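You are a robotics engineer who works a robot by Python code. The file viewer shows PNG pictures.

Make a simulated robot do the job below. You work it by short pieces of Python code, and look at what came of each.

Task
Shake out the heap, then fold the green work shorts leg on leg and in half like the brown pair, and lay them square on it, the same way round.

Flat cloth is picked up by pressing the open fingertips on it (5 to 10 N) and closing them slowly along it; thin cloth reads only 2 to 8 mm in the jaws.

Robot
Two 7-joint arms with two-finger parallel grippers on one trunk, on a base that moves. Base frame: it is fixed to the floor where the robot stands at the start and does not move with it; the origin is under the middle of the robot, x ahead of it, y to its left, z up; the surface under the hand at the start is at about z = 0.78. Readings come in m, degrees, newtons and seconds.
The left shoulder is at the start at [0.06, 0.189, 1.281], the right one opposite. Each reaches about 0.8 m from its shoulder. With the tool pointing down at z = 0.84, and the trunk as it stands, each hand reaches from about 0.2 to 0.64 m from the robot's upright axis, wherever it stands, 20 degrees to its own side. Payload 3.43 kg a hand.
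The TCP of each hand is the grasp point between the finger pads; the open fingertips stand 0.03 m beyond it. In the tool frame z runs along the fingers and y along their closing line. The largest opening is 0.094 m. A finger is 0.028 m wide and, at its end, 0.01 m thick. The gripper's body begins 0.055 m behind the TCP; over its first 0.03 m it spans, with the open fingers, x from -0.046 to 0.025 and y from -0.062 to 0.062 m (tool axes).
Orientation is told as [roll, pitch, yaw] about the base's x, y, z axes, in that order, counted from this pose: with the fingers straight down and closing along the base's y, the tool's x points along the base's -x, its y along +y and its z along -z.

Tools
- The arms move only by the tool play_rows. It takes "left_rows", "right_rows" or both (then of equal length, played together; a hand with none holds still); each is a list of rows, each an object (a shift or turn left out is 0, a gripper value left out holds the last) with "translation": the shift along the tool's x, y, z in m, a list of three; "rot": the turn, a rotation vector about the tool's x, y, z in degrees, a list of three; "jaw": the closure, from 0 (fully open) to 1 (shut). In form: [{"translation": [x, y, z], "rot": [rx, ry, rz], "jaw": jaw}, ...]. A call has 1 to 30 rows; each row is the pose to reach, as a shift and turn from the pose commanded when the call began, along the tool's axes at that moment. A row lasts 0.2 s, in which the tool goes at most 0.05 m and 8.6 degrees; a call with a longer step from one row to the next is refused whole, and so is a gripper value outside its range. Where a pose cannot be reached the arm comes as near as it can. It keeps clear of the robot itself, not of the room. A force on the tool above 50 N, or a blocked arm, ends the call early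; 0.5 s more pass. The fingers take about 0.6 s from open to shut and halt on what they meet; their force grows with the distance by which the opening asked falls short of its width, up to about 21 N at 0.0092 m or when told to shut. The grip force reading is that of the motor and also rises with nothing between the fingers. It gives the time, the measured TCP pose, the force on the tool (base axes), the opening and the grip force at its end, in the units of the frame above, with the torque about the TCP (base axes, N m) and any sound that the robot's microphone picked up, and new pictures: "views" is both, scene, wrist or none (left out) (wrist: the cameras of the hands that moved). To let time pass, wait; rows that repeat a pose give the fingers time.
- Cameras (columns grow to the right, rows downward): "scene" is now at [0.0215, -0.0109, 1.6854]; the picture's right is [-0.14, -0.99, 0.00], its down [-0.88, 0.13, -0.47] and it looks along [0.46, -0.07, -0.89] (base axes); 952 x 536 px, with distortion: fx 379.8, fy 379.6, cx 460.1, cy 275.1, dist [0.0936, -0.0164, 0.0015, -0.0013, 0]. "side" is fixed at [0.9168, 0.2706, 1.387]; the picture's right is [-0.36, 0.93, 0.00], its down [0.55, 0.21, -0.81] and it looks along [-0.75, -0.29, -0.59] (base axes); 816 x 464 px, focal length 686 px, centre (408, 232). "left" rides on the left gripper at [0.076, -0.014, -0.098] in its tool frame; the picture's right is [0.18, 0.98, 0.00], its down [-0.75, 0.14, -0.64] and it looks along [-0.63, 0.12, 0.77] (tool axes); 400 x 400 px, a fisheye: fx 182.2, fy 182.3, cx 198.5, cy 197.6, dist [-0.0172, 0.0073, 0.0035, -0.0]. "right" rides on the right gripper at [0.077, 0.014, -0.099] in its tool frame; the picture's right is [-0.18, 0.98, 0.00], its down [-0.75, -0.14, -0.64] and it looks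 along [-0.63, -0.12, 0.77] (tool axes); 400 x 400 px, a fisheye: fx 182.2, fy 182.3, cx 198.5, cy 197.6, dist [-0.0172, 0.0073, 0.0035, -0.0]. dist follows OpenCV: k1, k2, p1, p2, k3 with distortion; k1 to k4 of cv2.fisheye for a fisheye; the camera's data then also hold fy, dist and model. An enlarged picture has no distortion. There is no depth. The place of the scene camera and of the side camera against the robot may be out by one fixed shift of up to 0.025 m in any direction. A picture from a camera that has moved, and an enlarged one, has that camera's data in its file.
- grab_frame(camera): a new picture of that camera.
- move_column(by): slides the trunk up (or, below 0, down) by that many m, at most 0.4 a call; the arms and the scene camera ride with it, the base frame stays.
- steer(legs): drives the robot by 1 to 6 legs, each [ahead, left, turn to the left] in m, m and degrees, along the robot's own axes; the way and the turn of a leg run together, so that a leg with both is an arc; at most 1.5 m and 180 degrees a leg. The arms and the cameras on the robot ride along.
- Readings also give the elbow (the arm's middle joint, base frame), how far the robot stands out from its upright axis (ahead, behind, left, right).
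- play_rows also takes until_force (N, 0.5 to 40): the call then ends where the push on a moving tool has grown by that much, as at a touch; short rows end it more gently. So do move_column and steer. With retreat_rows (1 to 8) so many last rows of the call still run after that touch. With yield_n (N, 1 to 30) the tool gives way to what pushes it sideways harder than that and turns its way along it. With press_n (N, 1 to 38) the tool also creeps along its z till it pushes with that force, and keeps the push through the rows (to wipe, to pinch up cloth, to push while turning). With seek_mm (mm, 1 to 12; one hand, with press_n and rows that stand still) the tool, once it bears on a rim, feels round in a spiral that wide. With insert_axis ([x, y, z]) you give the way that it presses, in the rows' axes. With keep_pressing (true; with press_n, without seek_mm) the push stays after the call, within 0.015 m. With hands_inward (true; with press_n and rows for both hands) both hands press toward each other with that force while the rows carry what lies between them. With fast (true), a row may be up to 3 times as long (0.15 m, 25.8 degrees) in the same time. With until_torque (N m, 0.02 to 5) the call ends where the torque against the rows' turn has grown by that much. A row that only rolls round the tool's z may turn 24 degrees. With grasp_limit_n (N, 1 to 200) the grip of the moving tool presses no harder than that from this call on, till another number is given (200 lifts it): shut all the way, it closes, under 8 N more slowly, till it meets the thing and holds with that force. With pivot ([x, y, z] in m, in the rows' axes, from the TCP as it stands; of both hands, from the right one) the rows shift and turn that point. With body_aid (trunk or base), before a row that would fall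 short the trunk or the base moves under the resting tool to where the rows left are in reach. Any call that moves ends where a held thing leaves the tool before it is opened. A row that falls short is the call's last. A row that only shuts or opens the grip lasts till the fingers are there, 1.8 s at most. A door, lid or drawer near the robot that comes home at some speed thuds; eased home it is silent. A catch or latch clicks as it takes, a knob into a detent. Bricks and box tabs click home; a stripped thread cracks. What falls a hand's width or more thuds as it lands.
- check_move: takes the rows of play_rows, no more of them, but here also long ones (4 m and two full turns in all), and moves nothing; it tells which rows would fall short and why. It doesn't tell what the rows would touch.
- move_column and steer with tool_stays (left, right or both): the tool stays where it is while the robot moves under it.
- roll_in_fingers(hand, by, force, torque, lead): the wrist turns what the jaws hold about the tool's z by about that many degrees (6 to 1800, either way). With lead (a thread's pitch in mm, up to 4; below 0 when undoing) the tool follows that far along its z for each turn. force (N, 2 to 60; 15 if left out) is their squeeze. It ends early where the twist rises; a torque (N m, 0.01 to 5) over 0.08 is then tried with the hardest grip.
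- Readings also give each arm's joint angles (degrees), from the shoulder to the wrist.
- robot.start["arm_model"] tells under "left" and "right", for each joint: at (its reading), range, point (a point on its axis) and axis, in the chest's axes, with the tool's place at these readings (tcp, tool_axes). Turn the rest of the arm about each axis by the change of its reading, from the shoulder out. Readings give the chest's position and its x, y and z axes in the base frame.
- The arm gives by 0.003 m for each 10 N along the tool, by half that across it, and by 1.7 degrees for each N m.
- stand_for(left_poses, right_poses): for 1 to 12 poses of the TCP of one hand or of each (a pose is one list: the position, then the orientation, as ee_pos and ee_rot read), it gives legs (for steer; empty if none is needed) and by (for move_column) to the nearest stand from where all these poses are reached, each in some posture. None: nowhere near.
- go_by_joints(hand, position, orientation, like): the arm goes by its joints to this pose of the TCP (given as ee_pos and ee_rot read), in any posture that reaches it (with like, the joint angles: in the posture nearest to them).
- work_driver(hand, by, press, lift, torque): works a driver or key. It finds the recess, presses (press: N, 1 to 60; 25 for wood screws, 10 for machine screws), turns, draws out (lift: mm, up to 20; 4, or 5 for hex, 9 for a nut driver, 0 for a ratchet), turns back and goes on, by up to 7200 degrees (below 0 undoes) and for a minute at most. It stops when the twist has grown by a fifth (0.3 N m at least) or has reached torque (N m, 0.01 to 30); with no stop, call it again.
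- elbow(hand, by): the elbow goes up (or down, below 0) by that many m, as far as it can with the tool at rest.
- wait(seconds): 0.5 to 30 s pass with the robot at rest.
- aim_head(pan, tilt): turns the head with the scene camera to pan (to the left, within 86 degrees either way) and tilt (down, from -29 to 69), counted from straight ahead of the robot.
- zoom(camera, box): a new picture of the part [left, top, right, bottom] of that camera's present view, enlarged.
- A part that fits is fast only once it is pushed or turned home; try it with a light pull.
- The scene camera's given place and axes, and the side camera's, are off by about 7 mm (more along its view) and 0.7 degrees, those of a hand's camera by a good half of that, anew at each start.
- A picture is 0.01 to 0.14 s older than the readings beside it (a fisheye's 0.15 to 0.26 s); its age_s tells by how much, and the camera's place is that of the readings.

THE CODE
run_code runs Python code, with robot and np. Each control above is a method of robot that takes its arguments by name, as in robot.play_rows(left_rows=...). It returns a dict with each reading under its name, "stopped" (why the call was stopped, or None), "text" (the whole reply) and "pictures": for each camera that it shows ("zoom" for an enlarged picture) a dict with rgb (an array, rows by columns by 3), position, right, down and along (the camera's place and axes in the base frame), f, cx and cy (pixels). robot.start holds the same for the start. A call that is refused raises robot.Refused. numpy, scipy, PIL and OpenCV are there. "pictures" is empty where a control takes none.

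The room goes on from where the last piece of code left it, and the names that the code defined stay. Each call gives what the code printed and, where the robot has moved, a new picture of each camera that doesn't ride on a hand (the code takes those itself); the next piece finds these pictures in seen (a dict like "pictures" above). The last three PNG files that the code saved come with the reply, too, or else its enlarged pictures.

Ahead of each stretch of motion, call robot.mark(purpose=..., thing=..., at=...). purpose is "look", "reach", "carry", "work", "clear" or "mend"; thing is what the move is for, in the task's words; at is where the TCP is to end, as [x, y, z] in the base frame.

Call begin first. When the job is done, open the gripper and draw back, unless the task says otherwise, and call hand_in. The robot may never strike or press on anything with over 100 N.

Request:
begin()

```text
The code runs in /workdir/runs/start0.
clock: 0.0
left_ee_pos: [0.5043, 0.2501, 1.0397]
left_ee_rot: [0.2, -0.1, -0.2]
left_ft_force: [0.0, 0.0, 0.0]
left_wrist_torque: [0.0, 0.0, 0.0]
left_opening: 0.0939
left_gripper_force: 0.0
left_joint angles: [7.8, 42.0, 18.7, 84.1, -0.3, 35.0, -7.7]
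left_elbow: [0.3191, 0.2239, 1.4469]
right_ee_pos: [0.3138, -0.1606, 1.1214]
right_ee_rot: [0.0, 0.0, -0.2]
right_ft_force: [0.0, 0.0, 0.0]
right_wrist_torque: [0.0, 0.0, 0.0]
right_opening: 0.0939
right_gripper_force: 0.0
right_joint angles: [-6.3, -0.5, 31.2, 124.7, 0.1, 24.5, 6.5]
right_elbow: [0.1689, -0.177, 1.5589]
trunk travel left (down, up): [-0.853, 0.137]
robot x, y, heading: [0.0002, -0.0049, 0.4]
stands out: [0.55, 0.23, 0.31, 0.26]
chest position: [0.002, 0.0003, 1.2809]
chest axes: [[1.0, 0.0, -0.0016], [0.0, 1.0, -0.0003], [0.0016, 0.0003, 1.0]]
head pan, tilt: [-8.2, 62.2]
at 0 s; pictures: scene, side
```

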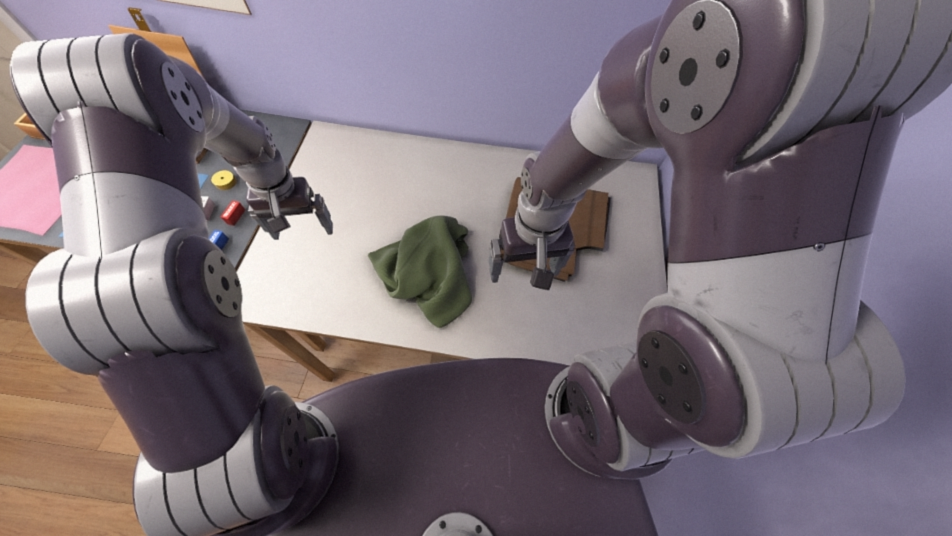

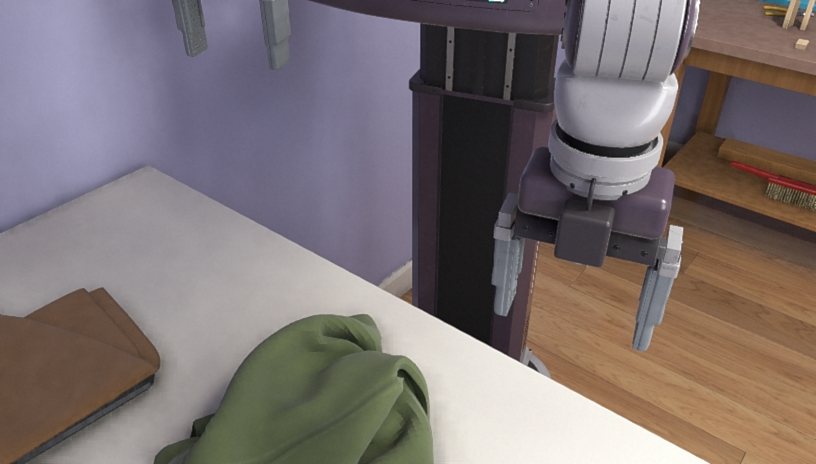

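```python
import numpy as np, cv2
from PIL import Image
print(robot.start.keys())
print({k:(v if k!='rgb' else v.shape) for k,v in robot.start['pictures']['scene'].items()})
print(robot.start['arm_model'])
def save(p,name): Image.fromarray(p['rgb']).save(name)
z=robot.zoom(camera='scene',box=[340,150,640,350])
print(z.keys()); save(z['pictures']['zoom'],'z0.png')
r=robot.grab_frame(camera='right'); print(r['pictures'].keys()); pr=r['pictures']['right']; 
l=robot.grab_frame(camera='left'); pl=l['pictures']['left']
Image.fromarray(np.hstack([pl['rgb'],pr['rgb']])).resize((1600,800),Image.LANCZOS).save('w0.png')
print({k:(v if k!='rgb' else v.shape) for k,v in pr.items()})
```

```text
dict_keys(['stopped', 'text', 'clock', 'left_ee_pos', 'left_ee_rot', 'left_ft_force', 'left_wrist_torque', 'left_opening', 'left_gripper_force', 'left_joint angles', 'left_elbow', 'right_ee_pos', 'right_ee_rot', 'right_ft_force', 'right_wrist_torque', 'right_opening', 'right_gripper_force', 'right_joint angles', 'right_elbow', 'trunk travel left (down, up)', 'robot x, y, heading', 'stands out', 'chest position', 'chest axes', 'head pan, tilt', 'pictures', 'arm_model'])
{'position': array([ 0.0215, -0.0109,  1.6854]), 'right': array([-1.422e-01, -9.898e-01,  5.000e-04]), 'down': array([-0.8762,  0.1256, -0.4653]), 'along': array([ 0.4605, -0.0666, -0.8852]), 'f': 379.8, 'cx': 460.1, 'cy': 275.1, 'fy': 379.6, 'dist': array([ 0.0936, -0.0164,  0.0015, -0.0013,  0.    ]), 'model': 'radial', 'age_s': 0.041, 'rgb': (536, 952, 3)}
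{'left': {'at': [7.77, 41.95, 18.73, 84.05, -0.33, 35.02, -7.73], 'range': [[-129.0, 129.0], [-18.0, 155.0], [-26.0, 95.0], [2.0, 147.0], [-164.0, 164.0], [-115.0, 55.0], [-172.0, 172.0]], 'point': [[0.0581, 0.1885, -0.0995], [0.058, 0.1885, 0.0005], [0.163, 0.2028, 0.1188], [0.3169, 0.2238, 0.1665], [0.3945, 0.2344, 0.116], [0.5, 0.2488, -0.034], [0.5003, 0.2491, -0.104]], 'axis': [[-0.0016, -0.0003, 1.0], [-0.1352, 0.9908, 0.0], [-0.1352, 0.9908, 0.0], [-0.1352, 0.9908, 0.0], [-0.5733, -0.0783, 0.8156], [-0.1305, 0.9914, 0.0034], [-0.0053, -0.0041, 1.0]], 'slides': [False, False, False, False, False, False, False], 'tcp': [0.501, 0.2497, -0.239], 'tool_axes': [[-1.0, 0.0041, -0.0052], [0.0041, 1.0, 0.0042], [0.0053, 0.0041, -1.0]]}, 'right': {'at': [-6.3, -0.51, 31.25, 124.72, 0.08, 24.47, 6.46], 'range': [[-129.0, 129.0], [-18.0, 155.0], [-26.0, 95.0], [2.0, 147.0], [-164.0, 164.0], [-115.0, 55.0], [-172.0, 172.0]], 'point': [[0.0581, -0.1891, -0.0996], [0.058, -0.1892, 0.0004], [0.0563, -0.1894, 0.1592], [0.1664, -0.1772, 0.2781], [0.2336, -0.1698, 0.2139], [0.3098, -0.1613, 0.0467], [0.31, -0.1613, -0.0233]], 'axis': [[0.0016, 0.0003, -1.0], [-0.1098, 0.994, 0.0001], [-0.1098, 0.994, 0.0001], [-0.1098, 0.994, 0.0001], [0.4143, 0.0458, -0.909], [-0.1085, 0.9941, 0.0007], [0.0028, 0.001, -1.0]], 'slides': [False, False, False, False, False, False, False], 'tcp': [0.3104, -0.1611, -0.1583], 'tool_axes': [[-1.0, 0.004, -0.0028], [0.004, 1.0, 0.001], [0.0028, 0.001, -1.0]]}}
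dict_keys(['stopped', 'text', '2.70 times; it has an f, cx and cy of its own', 'pictures'])
dict_keys(['right'])
{'position': array([ 0.2369, -0.1463,  1.2216]), 'right': array([ 1.888e-01,  9.820e-01, -3.000e-04]), 'down': array([ 0.7527, -0.1445,  0.6423]), 'along': array([ 0.6307, -0.1215, -0.7665]), 'f': 182.2, 'cx': 198.5, 'cy': 197.6, 'fy': 182.3, 'dist': array([-0.0172,  0.0073,  0.0035, -0.    ]), 'model': 'fisheye', 'age_s': 0.187, 'rgb': (400, 400, 3)}
at 0 s; pictures: z0.png, w0.png
```

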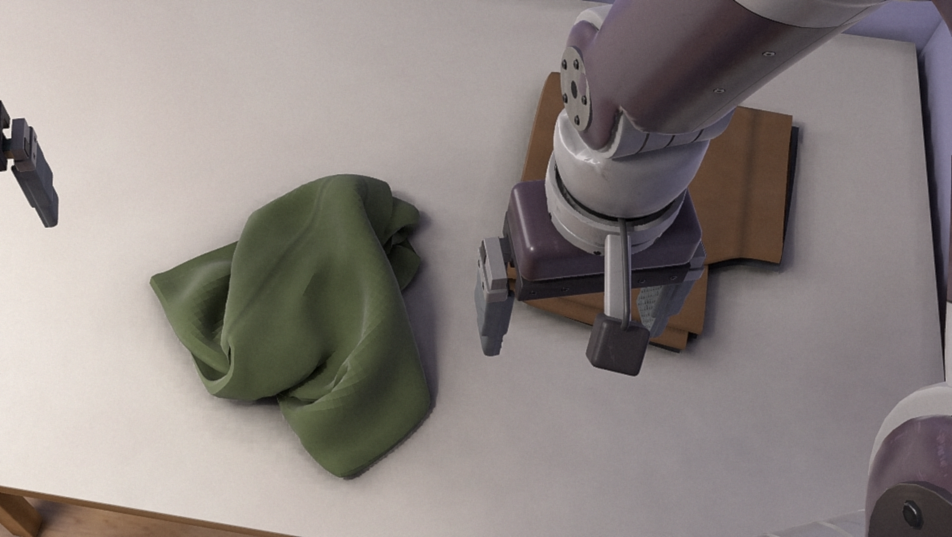

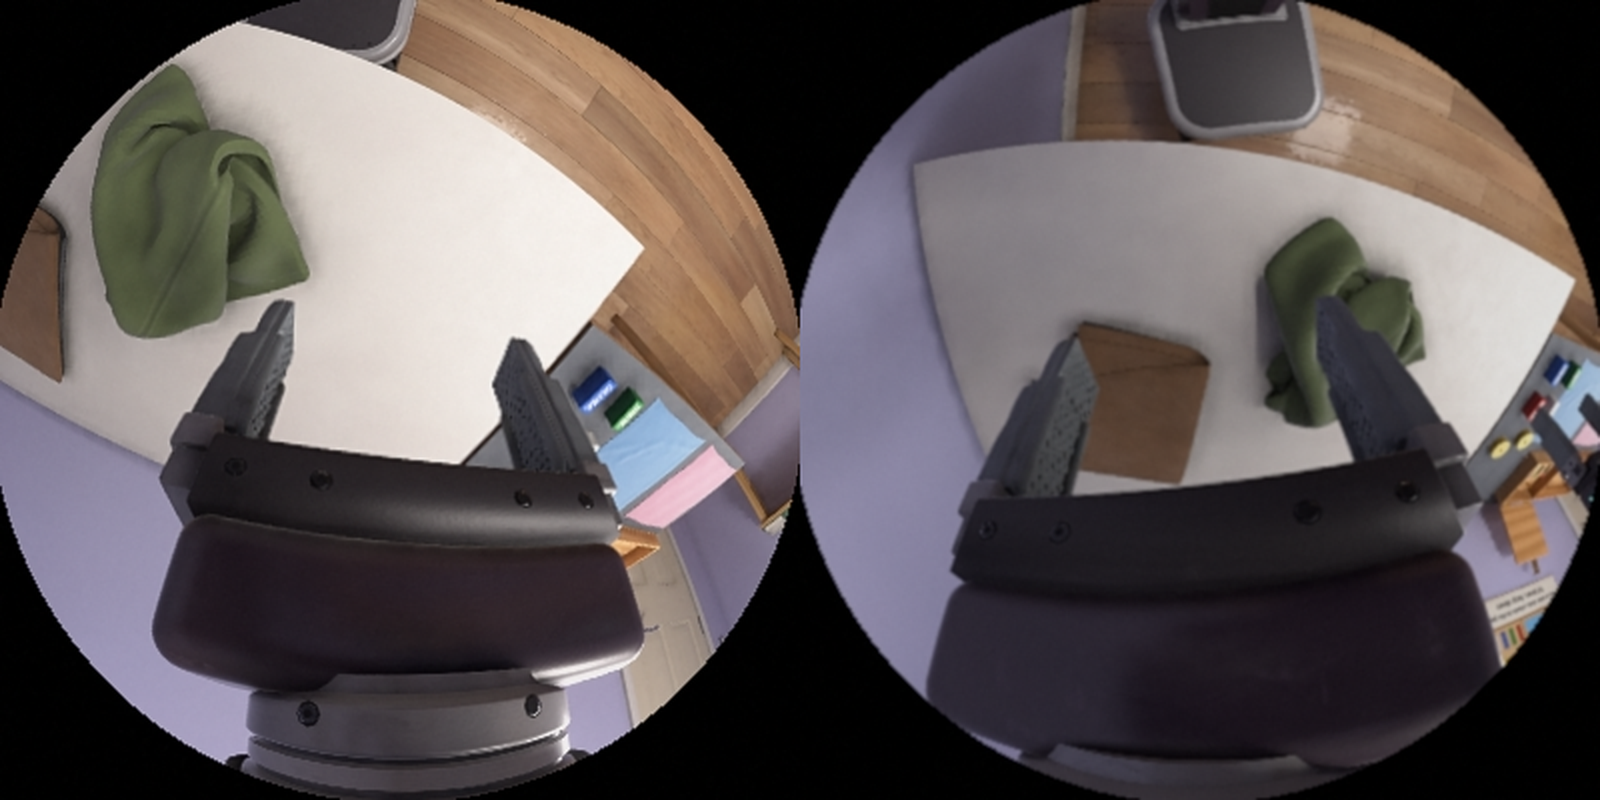

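```python
from scipy.spatial.transform import Rotation as Rot
def proj(p,P):
    P=np.asarray(P,float); sh=P.shape[:-1]; P=P.reshape(-1,3)-p['position']
    x=P@p['right']; y=P@p['down']; z=P@p['along']
    f=p['f']; fy=p.get('fy',f); m=p.get('model',None); d=p.get('dist',None)
    if m=='fisheye':
        r=np.hypot(x,y)+1e-12; th=np.arctan2(r,z); td=th*(1+d[0]*th**2+d[1]*th**4+d[2]*th**6+d[3]*th**8)
        u=td*x/r; v=td*y/r
    else:
        z=np.where(z>1e-3,z,1e-3)
        u=x/z; v=y/z
        if d is not None:
            r2=u*u+v*v; k=1+d[0]*r2+d[1]*r2**2+d[4]*r2**3
            u,v=u*k+2*d[2]*u*v+d[3]*(r2+2*u*u), v*k+d[2]*(r2+2*v*v)+2*d[3]*u*v
    return np.stack([f*u+p['cx'],fy*v+p['cy']],-1).reshape(sh+(2,))
def ray(p,uv):
    f=p['f']; fy=p.get('fy',f); m=p.get('model',None); d=p.get('dist',None)
    K=np.array([[f,0,p['cx']],[0,fy,p['cy']],[0,0,1.]])
    pt=np.array(uv,float).reshape(1,1,2)
    if m=='fisheye': q=cv2.fisheye.undistortPoints(pt,K,np.array(d[:4],float))[0,0]
    elif d is not None: q=cv2.undistortPoints(pt,K,np.array(d,float))[0,0]
    else: q=np.array([(uv[0]-p['cx'])/f,(uv[1]-p['cy'])/fy])
    r=q[0]*p['right']+q[1]*p['down']+p['along']; return r/np.linalg.norm(r)
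def onz(p,uv,z=0.78):
    r=ray(p,uv); return p['position']+r*(z-p['position'][2])/r[2]
def tri(obs):
    A=np.zeros((3,3)); b=np.zeros(3)
    for p,uv in obs:
        r=ray(p,uv); M=np.eye(3)-np.outer(r,r); A+=M; b+=M@p['position']
    X=np.linalg.solve(A,b)
    return X,[float(np.linalg.norm(np.cross(X-p['position'],ray(p,uv)))) for p,uv in obs]
def ortho(p,name=None,z=0.78,xr=(0.2,0.9),yr=(-0.7,0.55),s=1000,grid=True):
    H=int(round((xr[1]-xr[0])*s)); W=int(round((yr[1]-yr[0])*s))
    xs=xr[1]-np.arange(H)/s; ys=yr[1]-np.arange(W)/s
    P=np.stack([np.repeat(xs[:,None],W,1),np.repeat(ys[None],H,0),np.full((H,W),z)],-1)
    uv=proj(p,P).astype(np.float32)
    im=cv2.remap(p['rgb'],uv[...,0],uv[...,1],cv2.INTER_CUBIC)
    if grid:
        ov=im.copy()
        for x in np.arange(np.ceil(xr[0]*20-1e-6)/20,xr[1]+1e-6,0.05):
            r=int(round((xr[1]-x)*s)); cv2.line(ov,(0,r),(W,r),(0,120,255),1)
        for y in np.arange(np.ceil(yr[0]*20-1e-6)/20,yr[1]+1e-6,0.05):
            c=int(round((yr[1]-y)*s)); cv2.line(ov,(c,0),(c,H),(0,120,255),1)
        im=cv2.addWeighted(im,0.75,ov,0.25,0)
        for x in np.arange(np.ceil(xr[0]*20-1e-6)/20,xr[1]+1e-6,0.05):
            r=int(round((xr[1]-x)*s)); cv2.putText(im,'%.2f'%x,(2,r-2),0,0.4,(255,0,0),1)
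        for y in np.arange(np.ceil(yr[0]*20-1e-6)/20,yr[1]+1e-6,0.05):
            c=int(round((yr[1]-y)*s)); cv2.putText(im,'%.2f'%y,(c+1,12),0,0.35,(255,0,0),1)
    if name: Image.fromarray(im).save(name)
    return im
S0=robot.start['pictures']['scene']; D0=robot.start['pictures']['side']
ortho(S0,'o_scene.png'); ortho(pr,'o_right.png')
zs=robot.zoom(camera='side',box=[0,260,260,464])['pictures']['zoom']; save(zs,'zs.png')
```

```text
at 0 s; pictures: o_scene.png, o_right.png, zs.png
```

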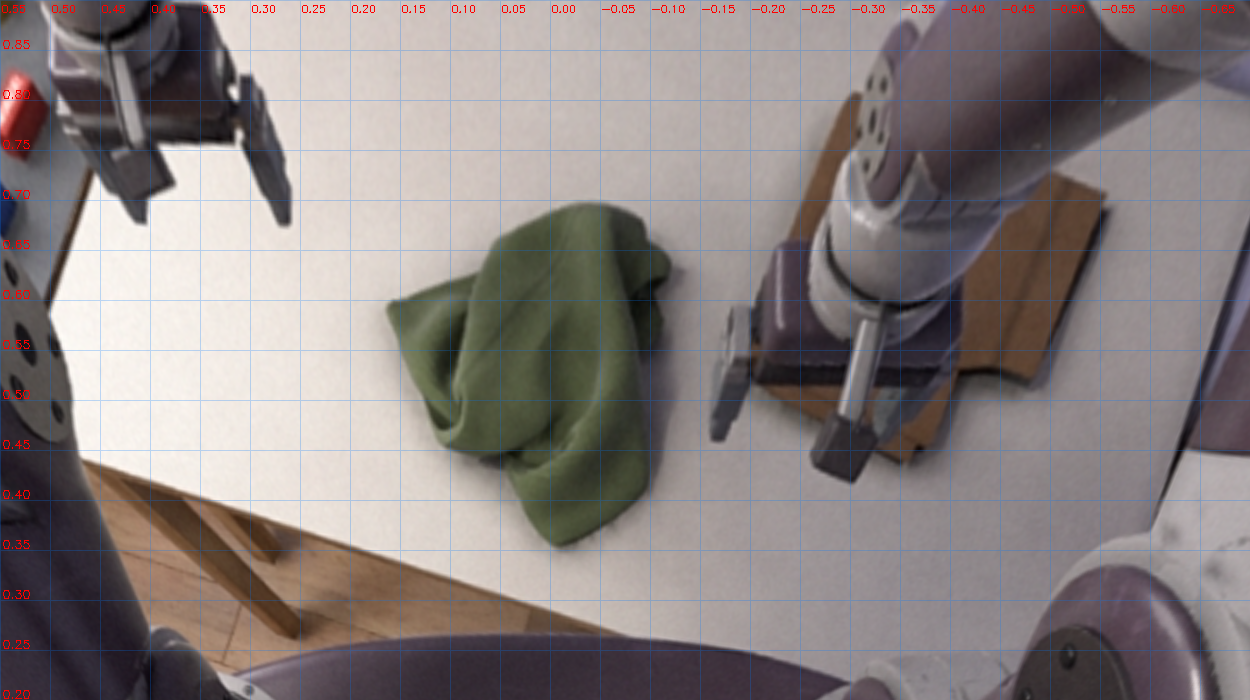

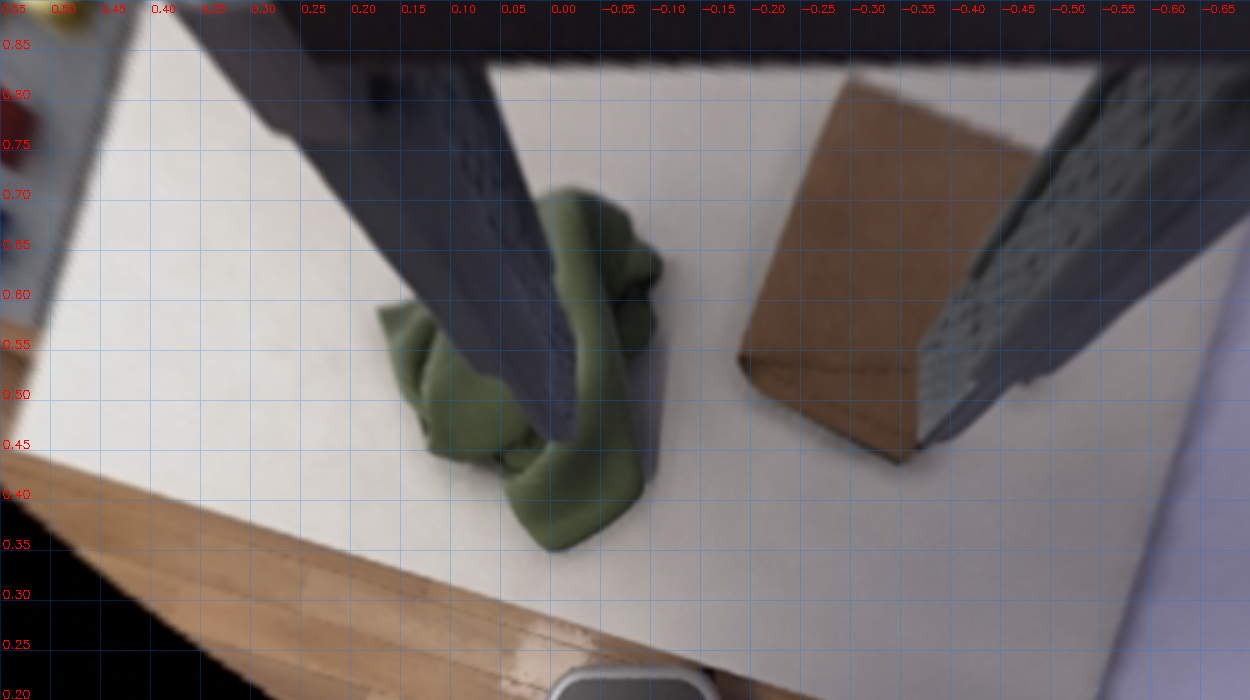

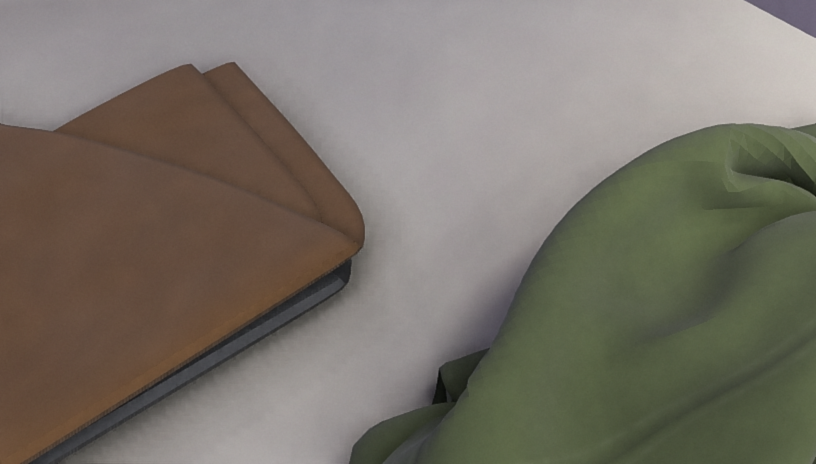

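```python
z1=robot.zoom(camera='scene',box=[360,205,490,335])['pictures']['zoom']; 
def enh(im,g=1.0,lo=1,hi=99):
    a=im.astype(float); l,h=np.percentile(a,lo),np.percentile(a,hi)
    return (np.clip((a-l)/(h-l),0,1)**g*255).astype(np.uint8)
def bright(im,k=1.7): return np.clip(im.astype(float)*k,0,255).astype(np.uint8)
print(z1['rgb'].shape)
Image.fromarray(bright(z1['rgb'])).resize((z1['rgb'].shape[1]*2,z1['rgb'].shape[0]*2),Image.LANCZOS).save('z1.png')
z2=robot.zoom(camera='side',box=[140,290,450,464])['pictures']['zoom']; Image.fromarray(bright(z2['rgb'],1.4)).save('z2.png')
ortho(S0,'o_scene.png',xr=(0.0,1.25),yr=(-0.95,0.7),s=750)
```

```text
(537, 952, 3)
at 0 s; pictures: z1.png, z2.png, o_scene.png
```

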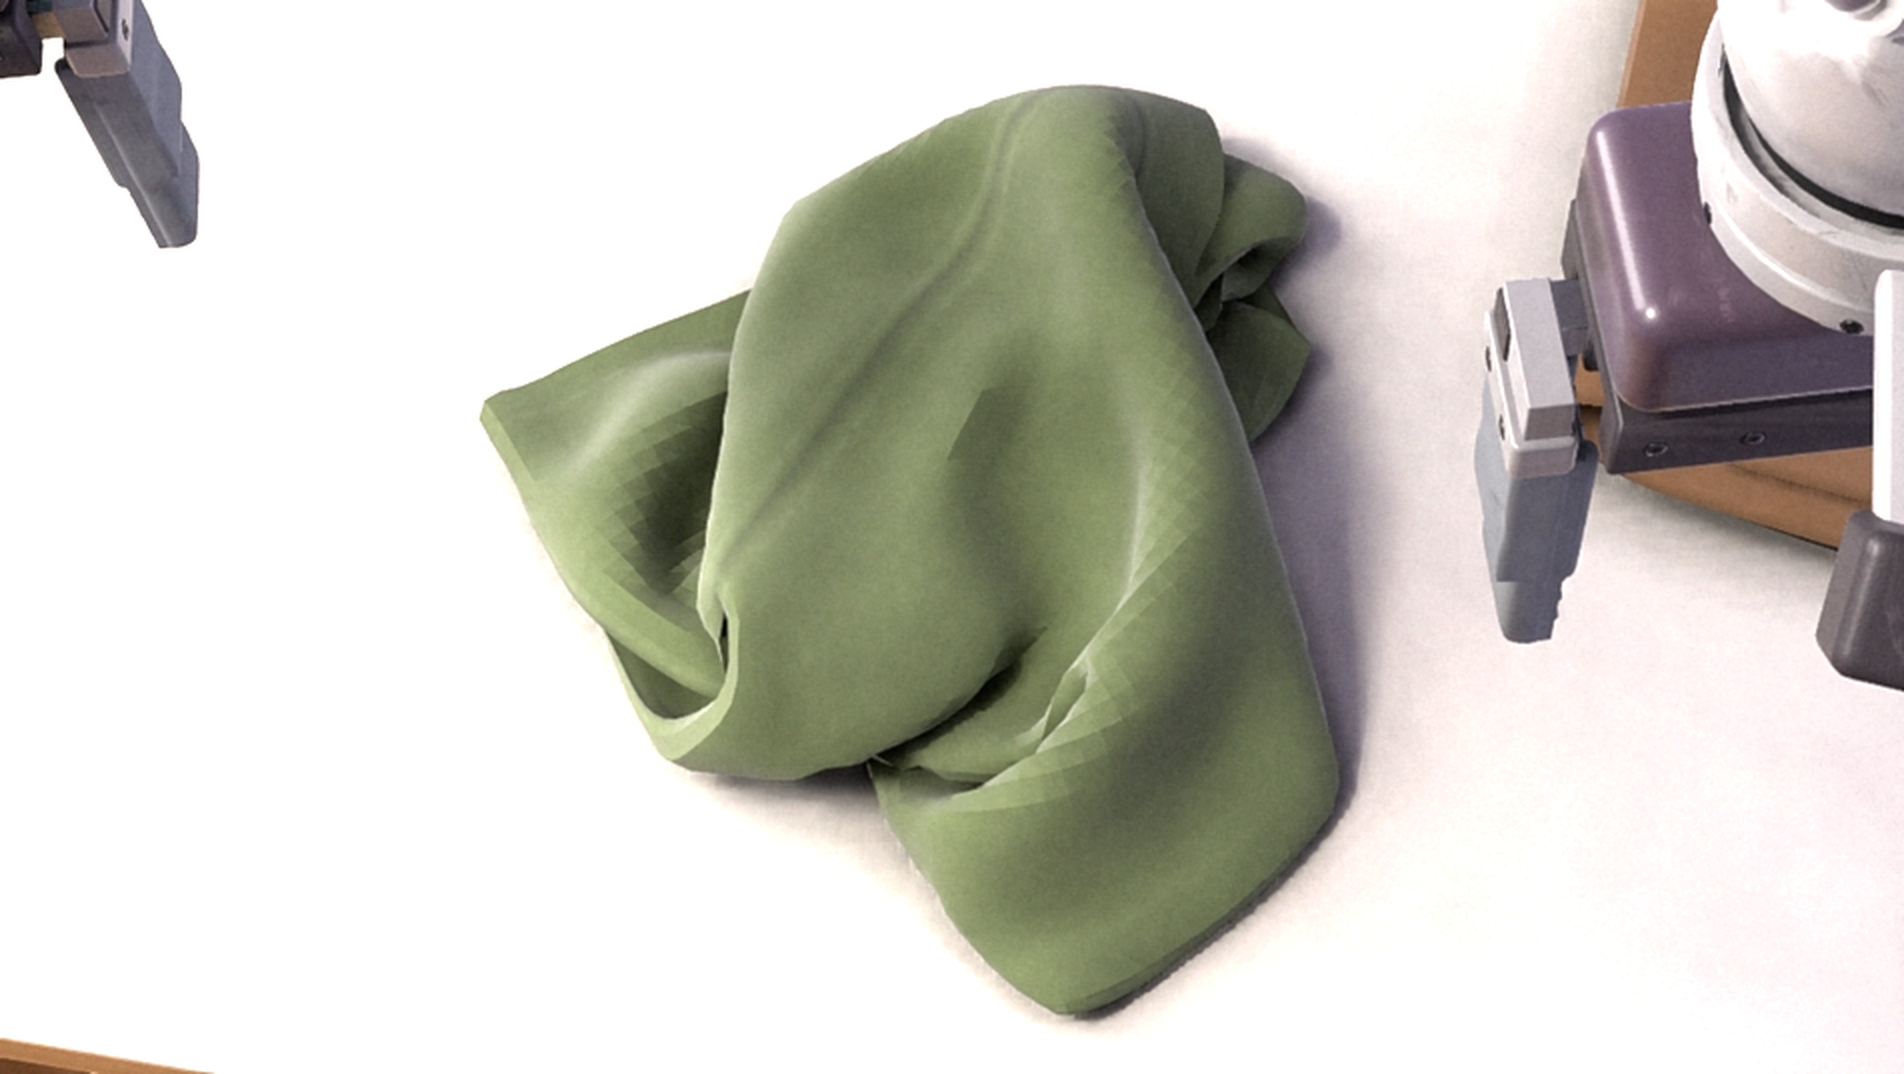

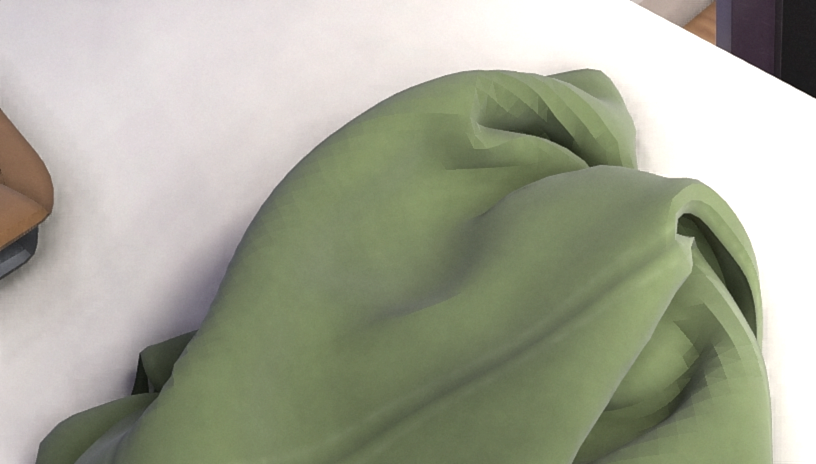

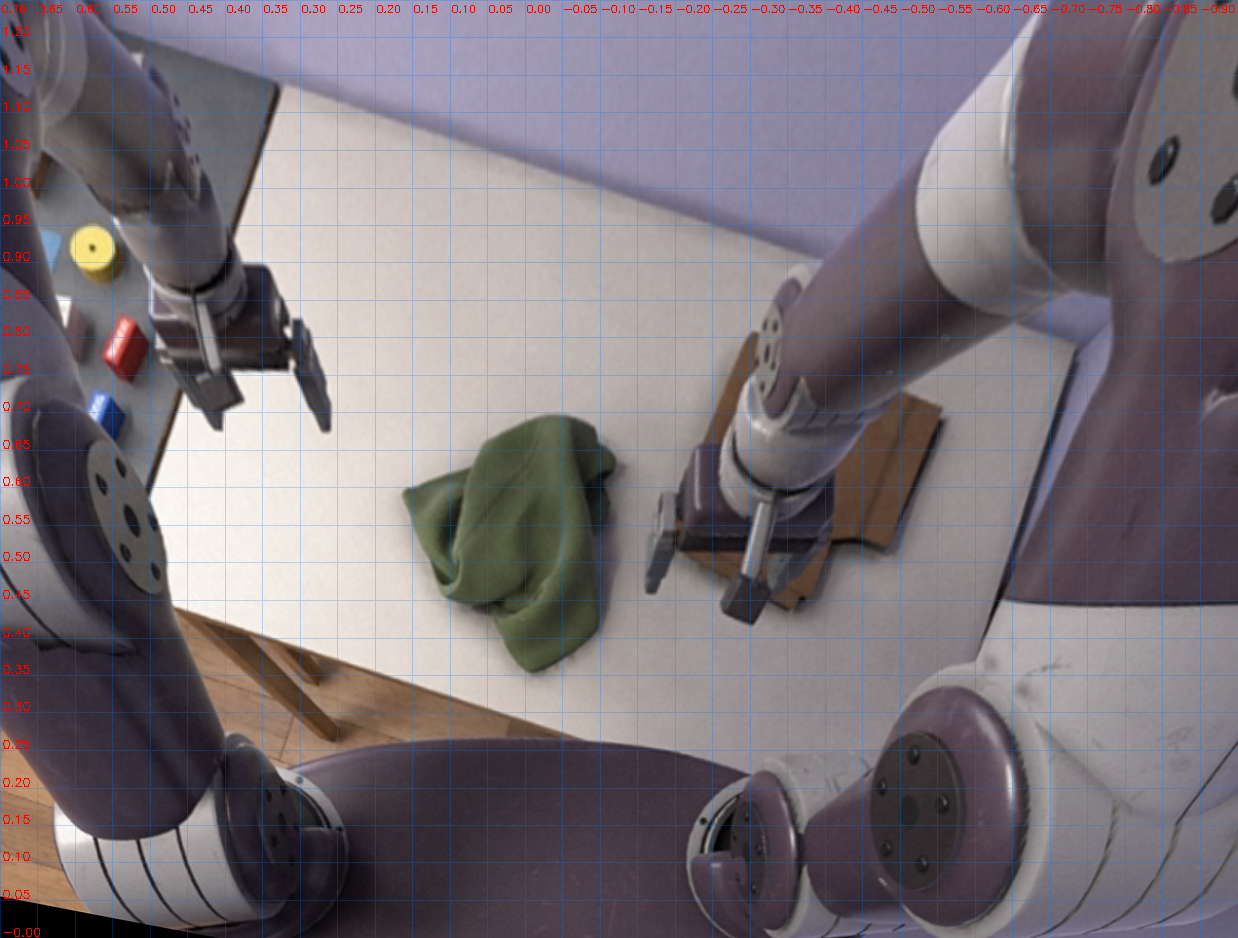

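```python
zl=robot.zoom(camera='left',box=[35,25,165,175])['pictures']['zoom']; print(zl['rgb'].shape, {k:v for k,v in zl.items() if k!='rgb'})
zr=robot.zoom(camera='right',box=[215,100,325,220])['pictures']['zoom']
def up(im,k): return np.array(Image.fromarray(im).resize((int(im.shape[1]*k),int(im.shape[0]*k)),Image.LANCZOS))
Image.fromarray(up(bright(zl['rgb'],1.4),2.5)).save('zl.png'); Image.fromarray(up(bright(zr['rgb'],1.9),2.5)).save('zr.png')
z3=robot.zoom(camera='scene',box=[425,205,495,265])['pictures']['zoom']
Image.fromarray(up(bright(z3['rgb'],2.4),1.6)).save('z3.png')
```

```text
(400, 400, 3) {'position': array([0.4281, 0.2357, 1.1368]), 'right': array([-0.1793,  0.9838,  0.0023]), 'down': array([0.7523, 0.1355, 0.6447]), 'along': array([ 0.634 ,  0.1173, -0.7644]), 'f': 198.2, 'cx': 424.8, 'cy': 424.8, 'age_s': 0.231}
at 0 s; pictures: zl.png, zr.png, z3.png
```

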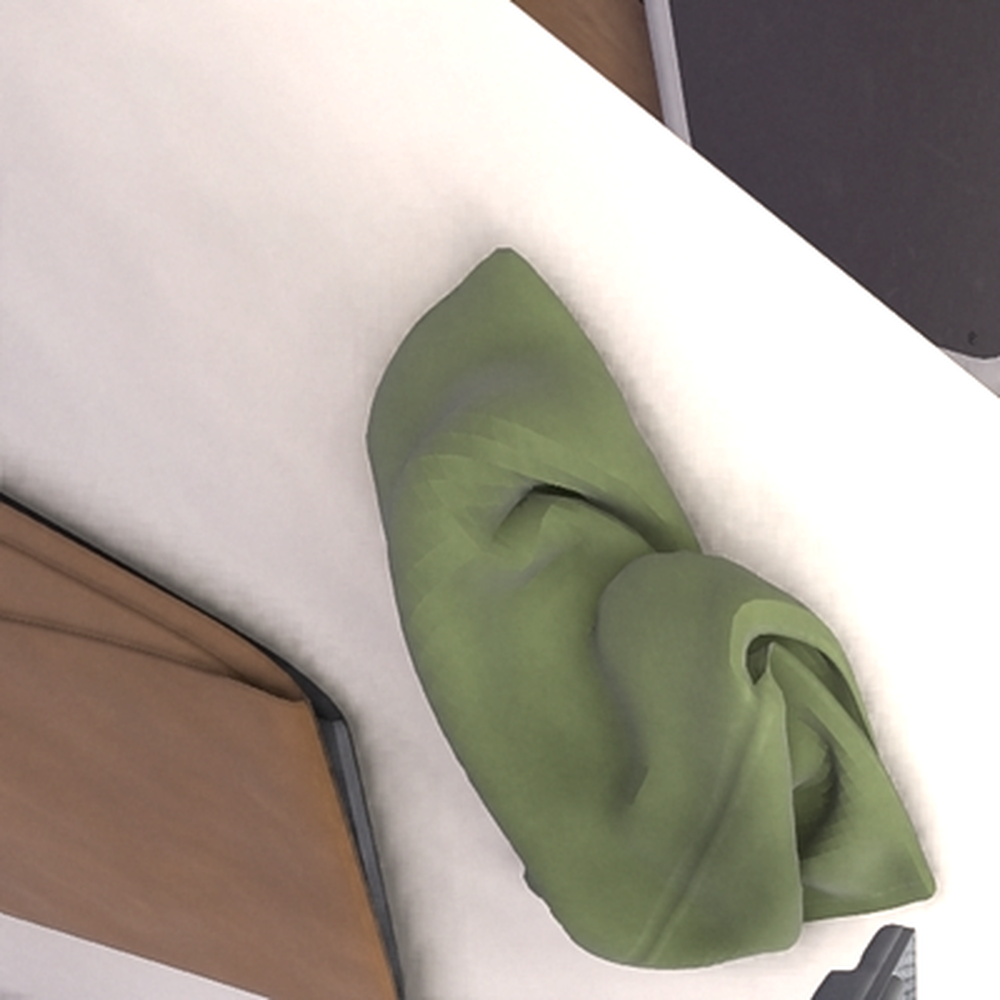

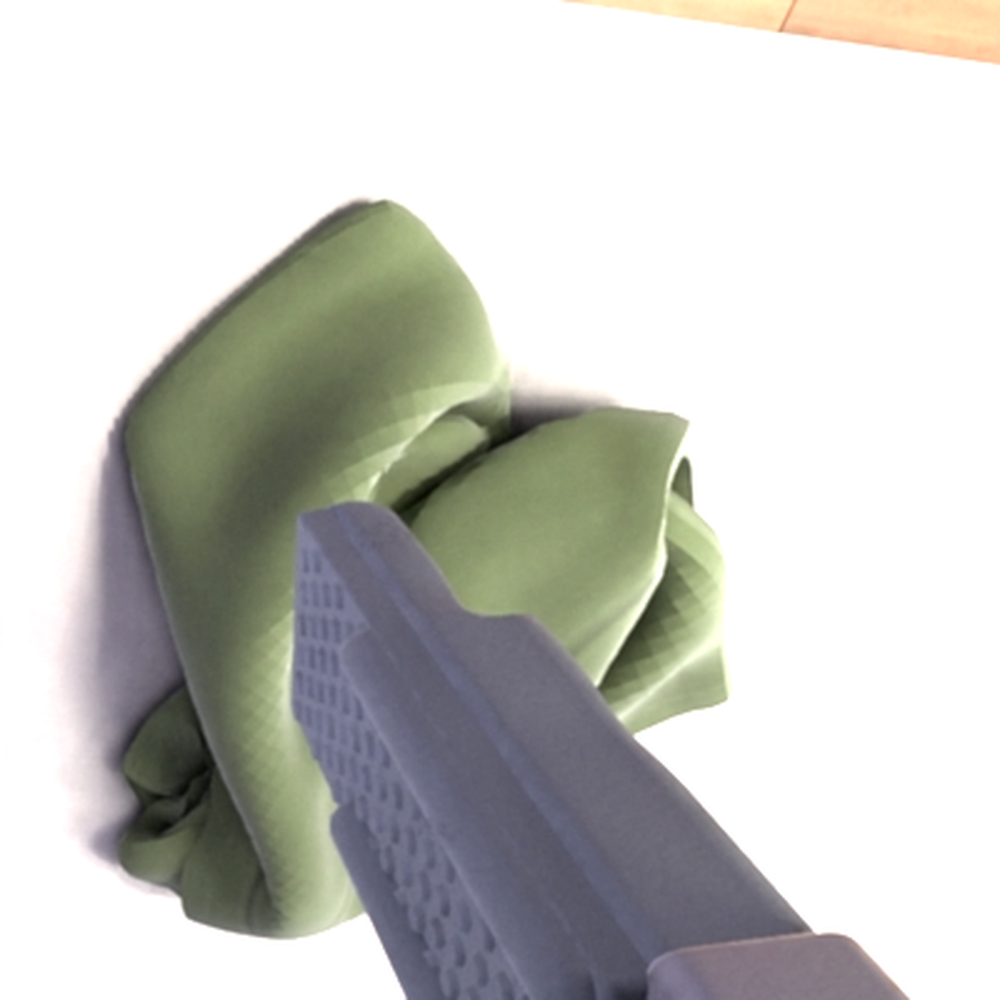

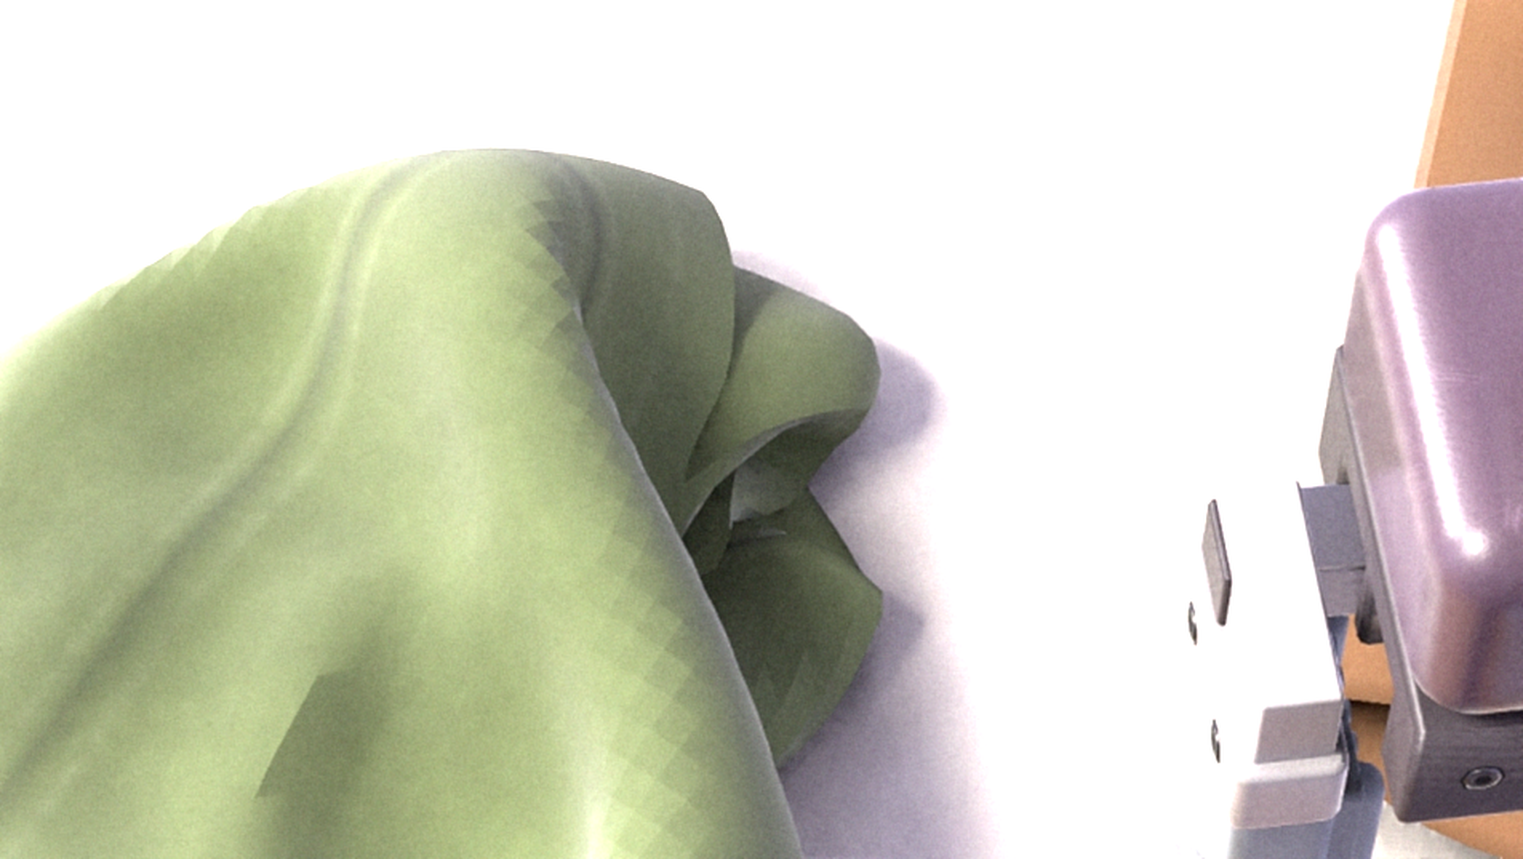

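```python
def ony(p,uv,y=0):
    r=ray(p,uv); return p['position']+r*(y-p['position'][1])/r[1]
print('column front',ony(D0,(478,200)),ony(D0,(478,100)),'chest bottom',ony(D0,(490,28)))
print('table corner near right',tri([(D0,(148,166)),(pr,((914-800)/2,165/2))]))
print('table corner near left',tri([(pl,(644/2,247/2)),(pr,((1573-800)/2,282/2))]))
for uv in [(311,121),(657,165),(244,322),(470,357)]: print(uv,onz(S0,uv))
# hem corner H1
print('H1',tri([(z1,(485/2,410/2)),(zl,(932/2.5,893/2.5)),(zr,(728/2.5,700/2.5))]))
print('crotch',tri([(z1,(720/2,597/2)),(z2,(683,215)),(zl,(752/2.5,640/2.5))]))
print('near tip',tri([(z1,(1065/2,1012/2)),(z2,(598,70)),(zl,(505/2.5,248/2.5)),(zr,(385/2.5,202/2.5))]))
print('waist edge',tri([(z3,(702/1.6,192/1.6)),(zr,(187/2.5,915/2.5))]))
print('waist seam',tri([(z3,(575/1.6,175/1.6)),(zr,(248/2.5,925/2.5))]))
print('centre seam far',tri([(z3,(400/1.6,168/1.6)),(zl,(642/2.5,955/2.5))]))
print('low corner',tri([(z3,(880/1.6,595/1.6)),(zr,(122/2.5,767/2.5)),(z2,(141,352))]))
print('brown tip1',tri([(zs,(192,65)),(robot.zoom(camera='scene',box=[340,150,640,350])['pictures']['zoom'],(701,336))]))
print('brown tip2',tri([(zs,(235,63)),(z['pictures']['zoom'],(685,349))]))
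print('brown fold corner',tri([(zs,(360,248)),(zl,(308/2.5,700/2.5))]))
```

```text
column front [-0.13631345  0.          0.6790589 ] [-0.08965214  0.          0.90302601] chest bottom [-0.13442066  0.          1.0080653 ]
table corner near right (array([ 0.12829746, -0.51504037,  0.78620885]), [0.0022341260920006687, 0.0022341260920006054])
table corner near left (array([0.45400224, 0.52065496, 0.79096548]), [0.00028679164319005796, 0.00028679164318983])
(311, 121) [1.13412101 0.32713136 0.78      ]
(657, 165) [ 0.78643229 -0.73441765  0.78      ]
(244, 322) [0.43933624 0.46513808 0.78      ]
(470, 357) [ 0.26851422 -0.0709903   0.78      ]
H1 (array([0.58203404, 0.16525089, 0.79059329]), [0.0060578607785259034, 0.006122827856248507, 0.002555942593537081])
crotch (array([0.4603628 , 0.08738104, 0.8505302 ]), [0.012213330646153663, 0.005340927841253678, 0.016003565783340636])
near tip (array([ 0.34740721, -0.0031342 ,  0.79361778]), [0.0025385221859500627, 0.008533599035525946, 0.010266046265629603, 0.0013713440051000563])
waist edge (array([ 0.64154493, -0.08676988,  0.82797672]), [0.0031194284030214487, 0.0031194284030214322])
waist seam (array([ 0.63475227, -0.06177573,  0.84685612]), [0.0033986904668163614, 0.0033986904668164924])
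centre seam far (array([ 0.65725729, -0.03172994,  0.81700356]), [0.007397963239777422, 0.007397963239777512])
low corner (array([ 0.56341068, -0.10968669,  0.80235927]), [0.002580799200873553, 0.0025738695688202542, 0.000254517271552252])
brown tip1 (array([ 0.43740048, -0.36851549,  0.80385995]), [9.140729164908886e-05, 9.140729164901e-05])
brown tip2 (array([ 0.42598745, -0.34910199,  0.80260201]), [0.0006224803818486294, 0.0006224803818485282])
brown fold corner (array([ 0.52394438, -0.17913489,  0.80196975]), [0.01014906231683448, 0.010149062316834679])
at 0 s; pictures: 011_zoom.png
```

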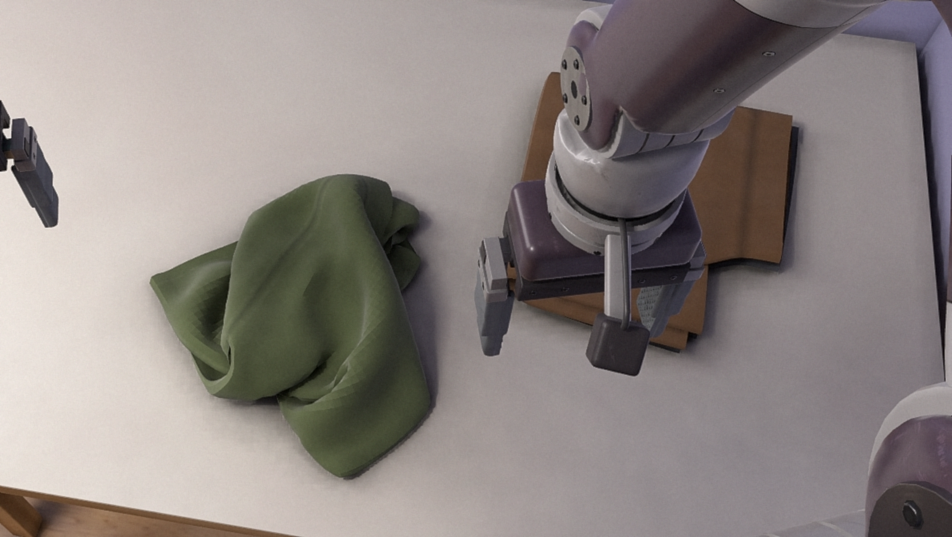

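```python
TH=np.radians(-18.1)
RT=Rot.from_euler('z',TH).as_matrix()      # table frame (a,b,z) -> base
def B(p): return RT@np.asarray(p,float)
def T(p): return RT.T@np.asarray(p,float)
R00=np.diag([-1.,1,-1])
def Rb(rpy): return Rot.from_euler('xyz',rpy,degrees=True).as_matrix()@R00
def rpy_of(R): return Rot.from_matrix(R@R00).as_euler('xyz',degrees=True)
def Rt(roll=0,pitch=0,yaw=0): return RT@Rb([roll,pitch,yaw])
ST=dict(robot.start)
def upd(r):
    for k,v in r.items():
        if k not in('pictures',): ST[k]=v
    return r
def pose(h): return np.array(ST[h+'_ee_pos'],float),Rb(ST[h+'_ee_rot'])
def status():
    print('t',ST['clock'],'stopped',ST.get('stopped'))
    for h in('left','right'):
        p,R=pose(h); print(h,'T',T(p).round(4),'rpyT',rpy_of(RT.T@R).round(1),'open',ST[h+'_opening'],'gf',ST[h+'_gripper_force'],'F',ST[h+'_ft_force'],'q',ST[h+'_joint angles'],'elb',T(ST[h+'_elbow']).round(2))
    x,y,hd=ST['robot x, y, heading']; print('robot',T([x,y,0])[:2].round(3),round(hd-np.degrees(TH),1),'chest z',ST['chest position'][2])
def leg_to(a,b,hdT):
    x,y,hd=ST['robot x, y, heading']; g=B([a,b,0]); d=Rot.from_euler('z',-hd,degrees=True).apply(g-[x,y,0])[:2]
    th=np.radians(hdT-hd)+TH
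    if abs(th)>1e-3:
        V=np.array([[np.sin(th),-(1-np.cos(th))],[1-np.cos(th),np.sin(th)]])/th; d=np.linalg.solve(V,d)
    return [float(d[0]),float(d[1]),float(np.degrees(th))]
def Tcam(p):
    q=dict(p)
    for k in('position','right','down','along'): q[k]=T(p[k])
    return q
def grab(c): return Tcam(robot.grab_frame(camera=c)['pictures'][c])
def zoom(c,box): return Tcam(robot.zoom(camera=c,box=[int(v) for v in box])['pictures']['zoom'])
lg=leg_to(0.09,0.30,0); print(lg)
robot.mark(purpose='reach',thing='green work shorts',at=[0.64,-0.065,0.84])
r=upd(robot.steer(legs=[lg])); print(r['text'])
r=upd(robot.aim_head(pan=0,tilt=58)); status()
S=grab('scene'); ortho(S,'o.png',xr=(0.2,1.05),yr=(-0.5,0.75))
```

```text
[0.13669398916093436, 0.2876910666079413, -18.500000000000004]
clock: 2.0
left_ee_pos: [0.7408, 0.3471, 1.0384]
left_ee_rot: [0.0, 0.0, -18.6]
left_ft_force: [-0.2, 0.3, -0.3]
left_wrist_torque: [-0.03, -0.05, 0.01]
left_opening: 0.0939
left_gripper_force: 0.1
left_joint angles: [7.6, 41.7, 18.8, 84.3, -0.4, 35.0, -7.5]
left_elbow: [0.5539, 0.3779, 1.4479]
right_ee_pos: [0.4307, 0.0172, 1.121]
right_ee_rot: [-0.2, 0.2, -18.6]
right_ft_force: [0.0, 0.3, -0.1]
right_wrist_torque: [-0.03, -0.01, 0.0]
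right_opening: 0.0939
right_gripper_force: 0.0
right_joint angles: [-6.0, -0.7, 31.3, 125.0, 0.2, 24.3, 6.1]
right_elbow: [0.2851, 0.045, 1.5589]
trunk travel left (down, up): [-0.853, 0.137]
robot x, y, heading: [0.1808, 0.264, -18.6]
stands out: [0.55, 0.23, 0.31, 0.26]
chest position: [0.1872, 0.269, 1.2807]
chest axes: [[0.9493, -0.3143, -0.0038], [0.3142, 0.9493, -0.0041], [0.0049, 0.0027, 1.0]]
head pan, tilt: [-8.2, 62.2]
t 3.1 stopped None
left T [0.595  0.5576 1.0398] rpyT [ 0.2  0.  -0.5] open 0.0939 gf 0.0 F [-0.4, -0.1, 0.3] q [7.8, 42.0, 18.7, 83.9, -0.3, 35.2, -7.8] elb [0.41 0.53 1.45]
right T [0.4028 0.1475 1.1209] rpyT [-0.   0.1 -0.4] open 0.0939 gf 0.0 F [-0.2, 0.0, 0.0] q [-6.3, -0.4, 31.3, 124.7, 0.1, 24.5, 6.5] elb [0.26 0.13 1.56]
robot [0.09  0.307] -0.5 chest z 1.281
at 3 s; pictures: scene, side, o.png
```

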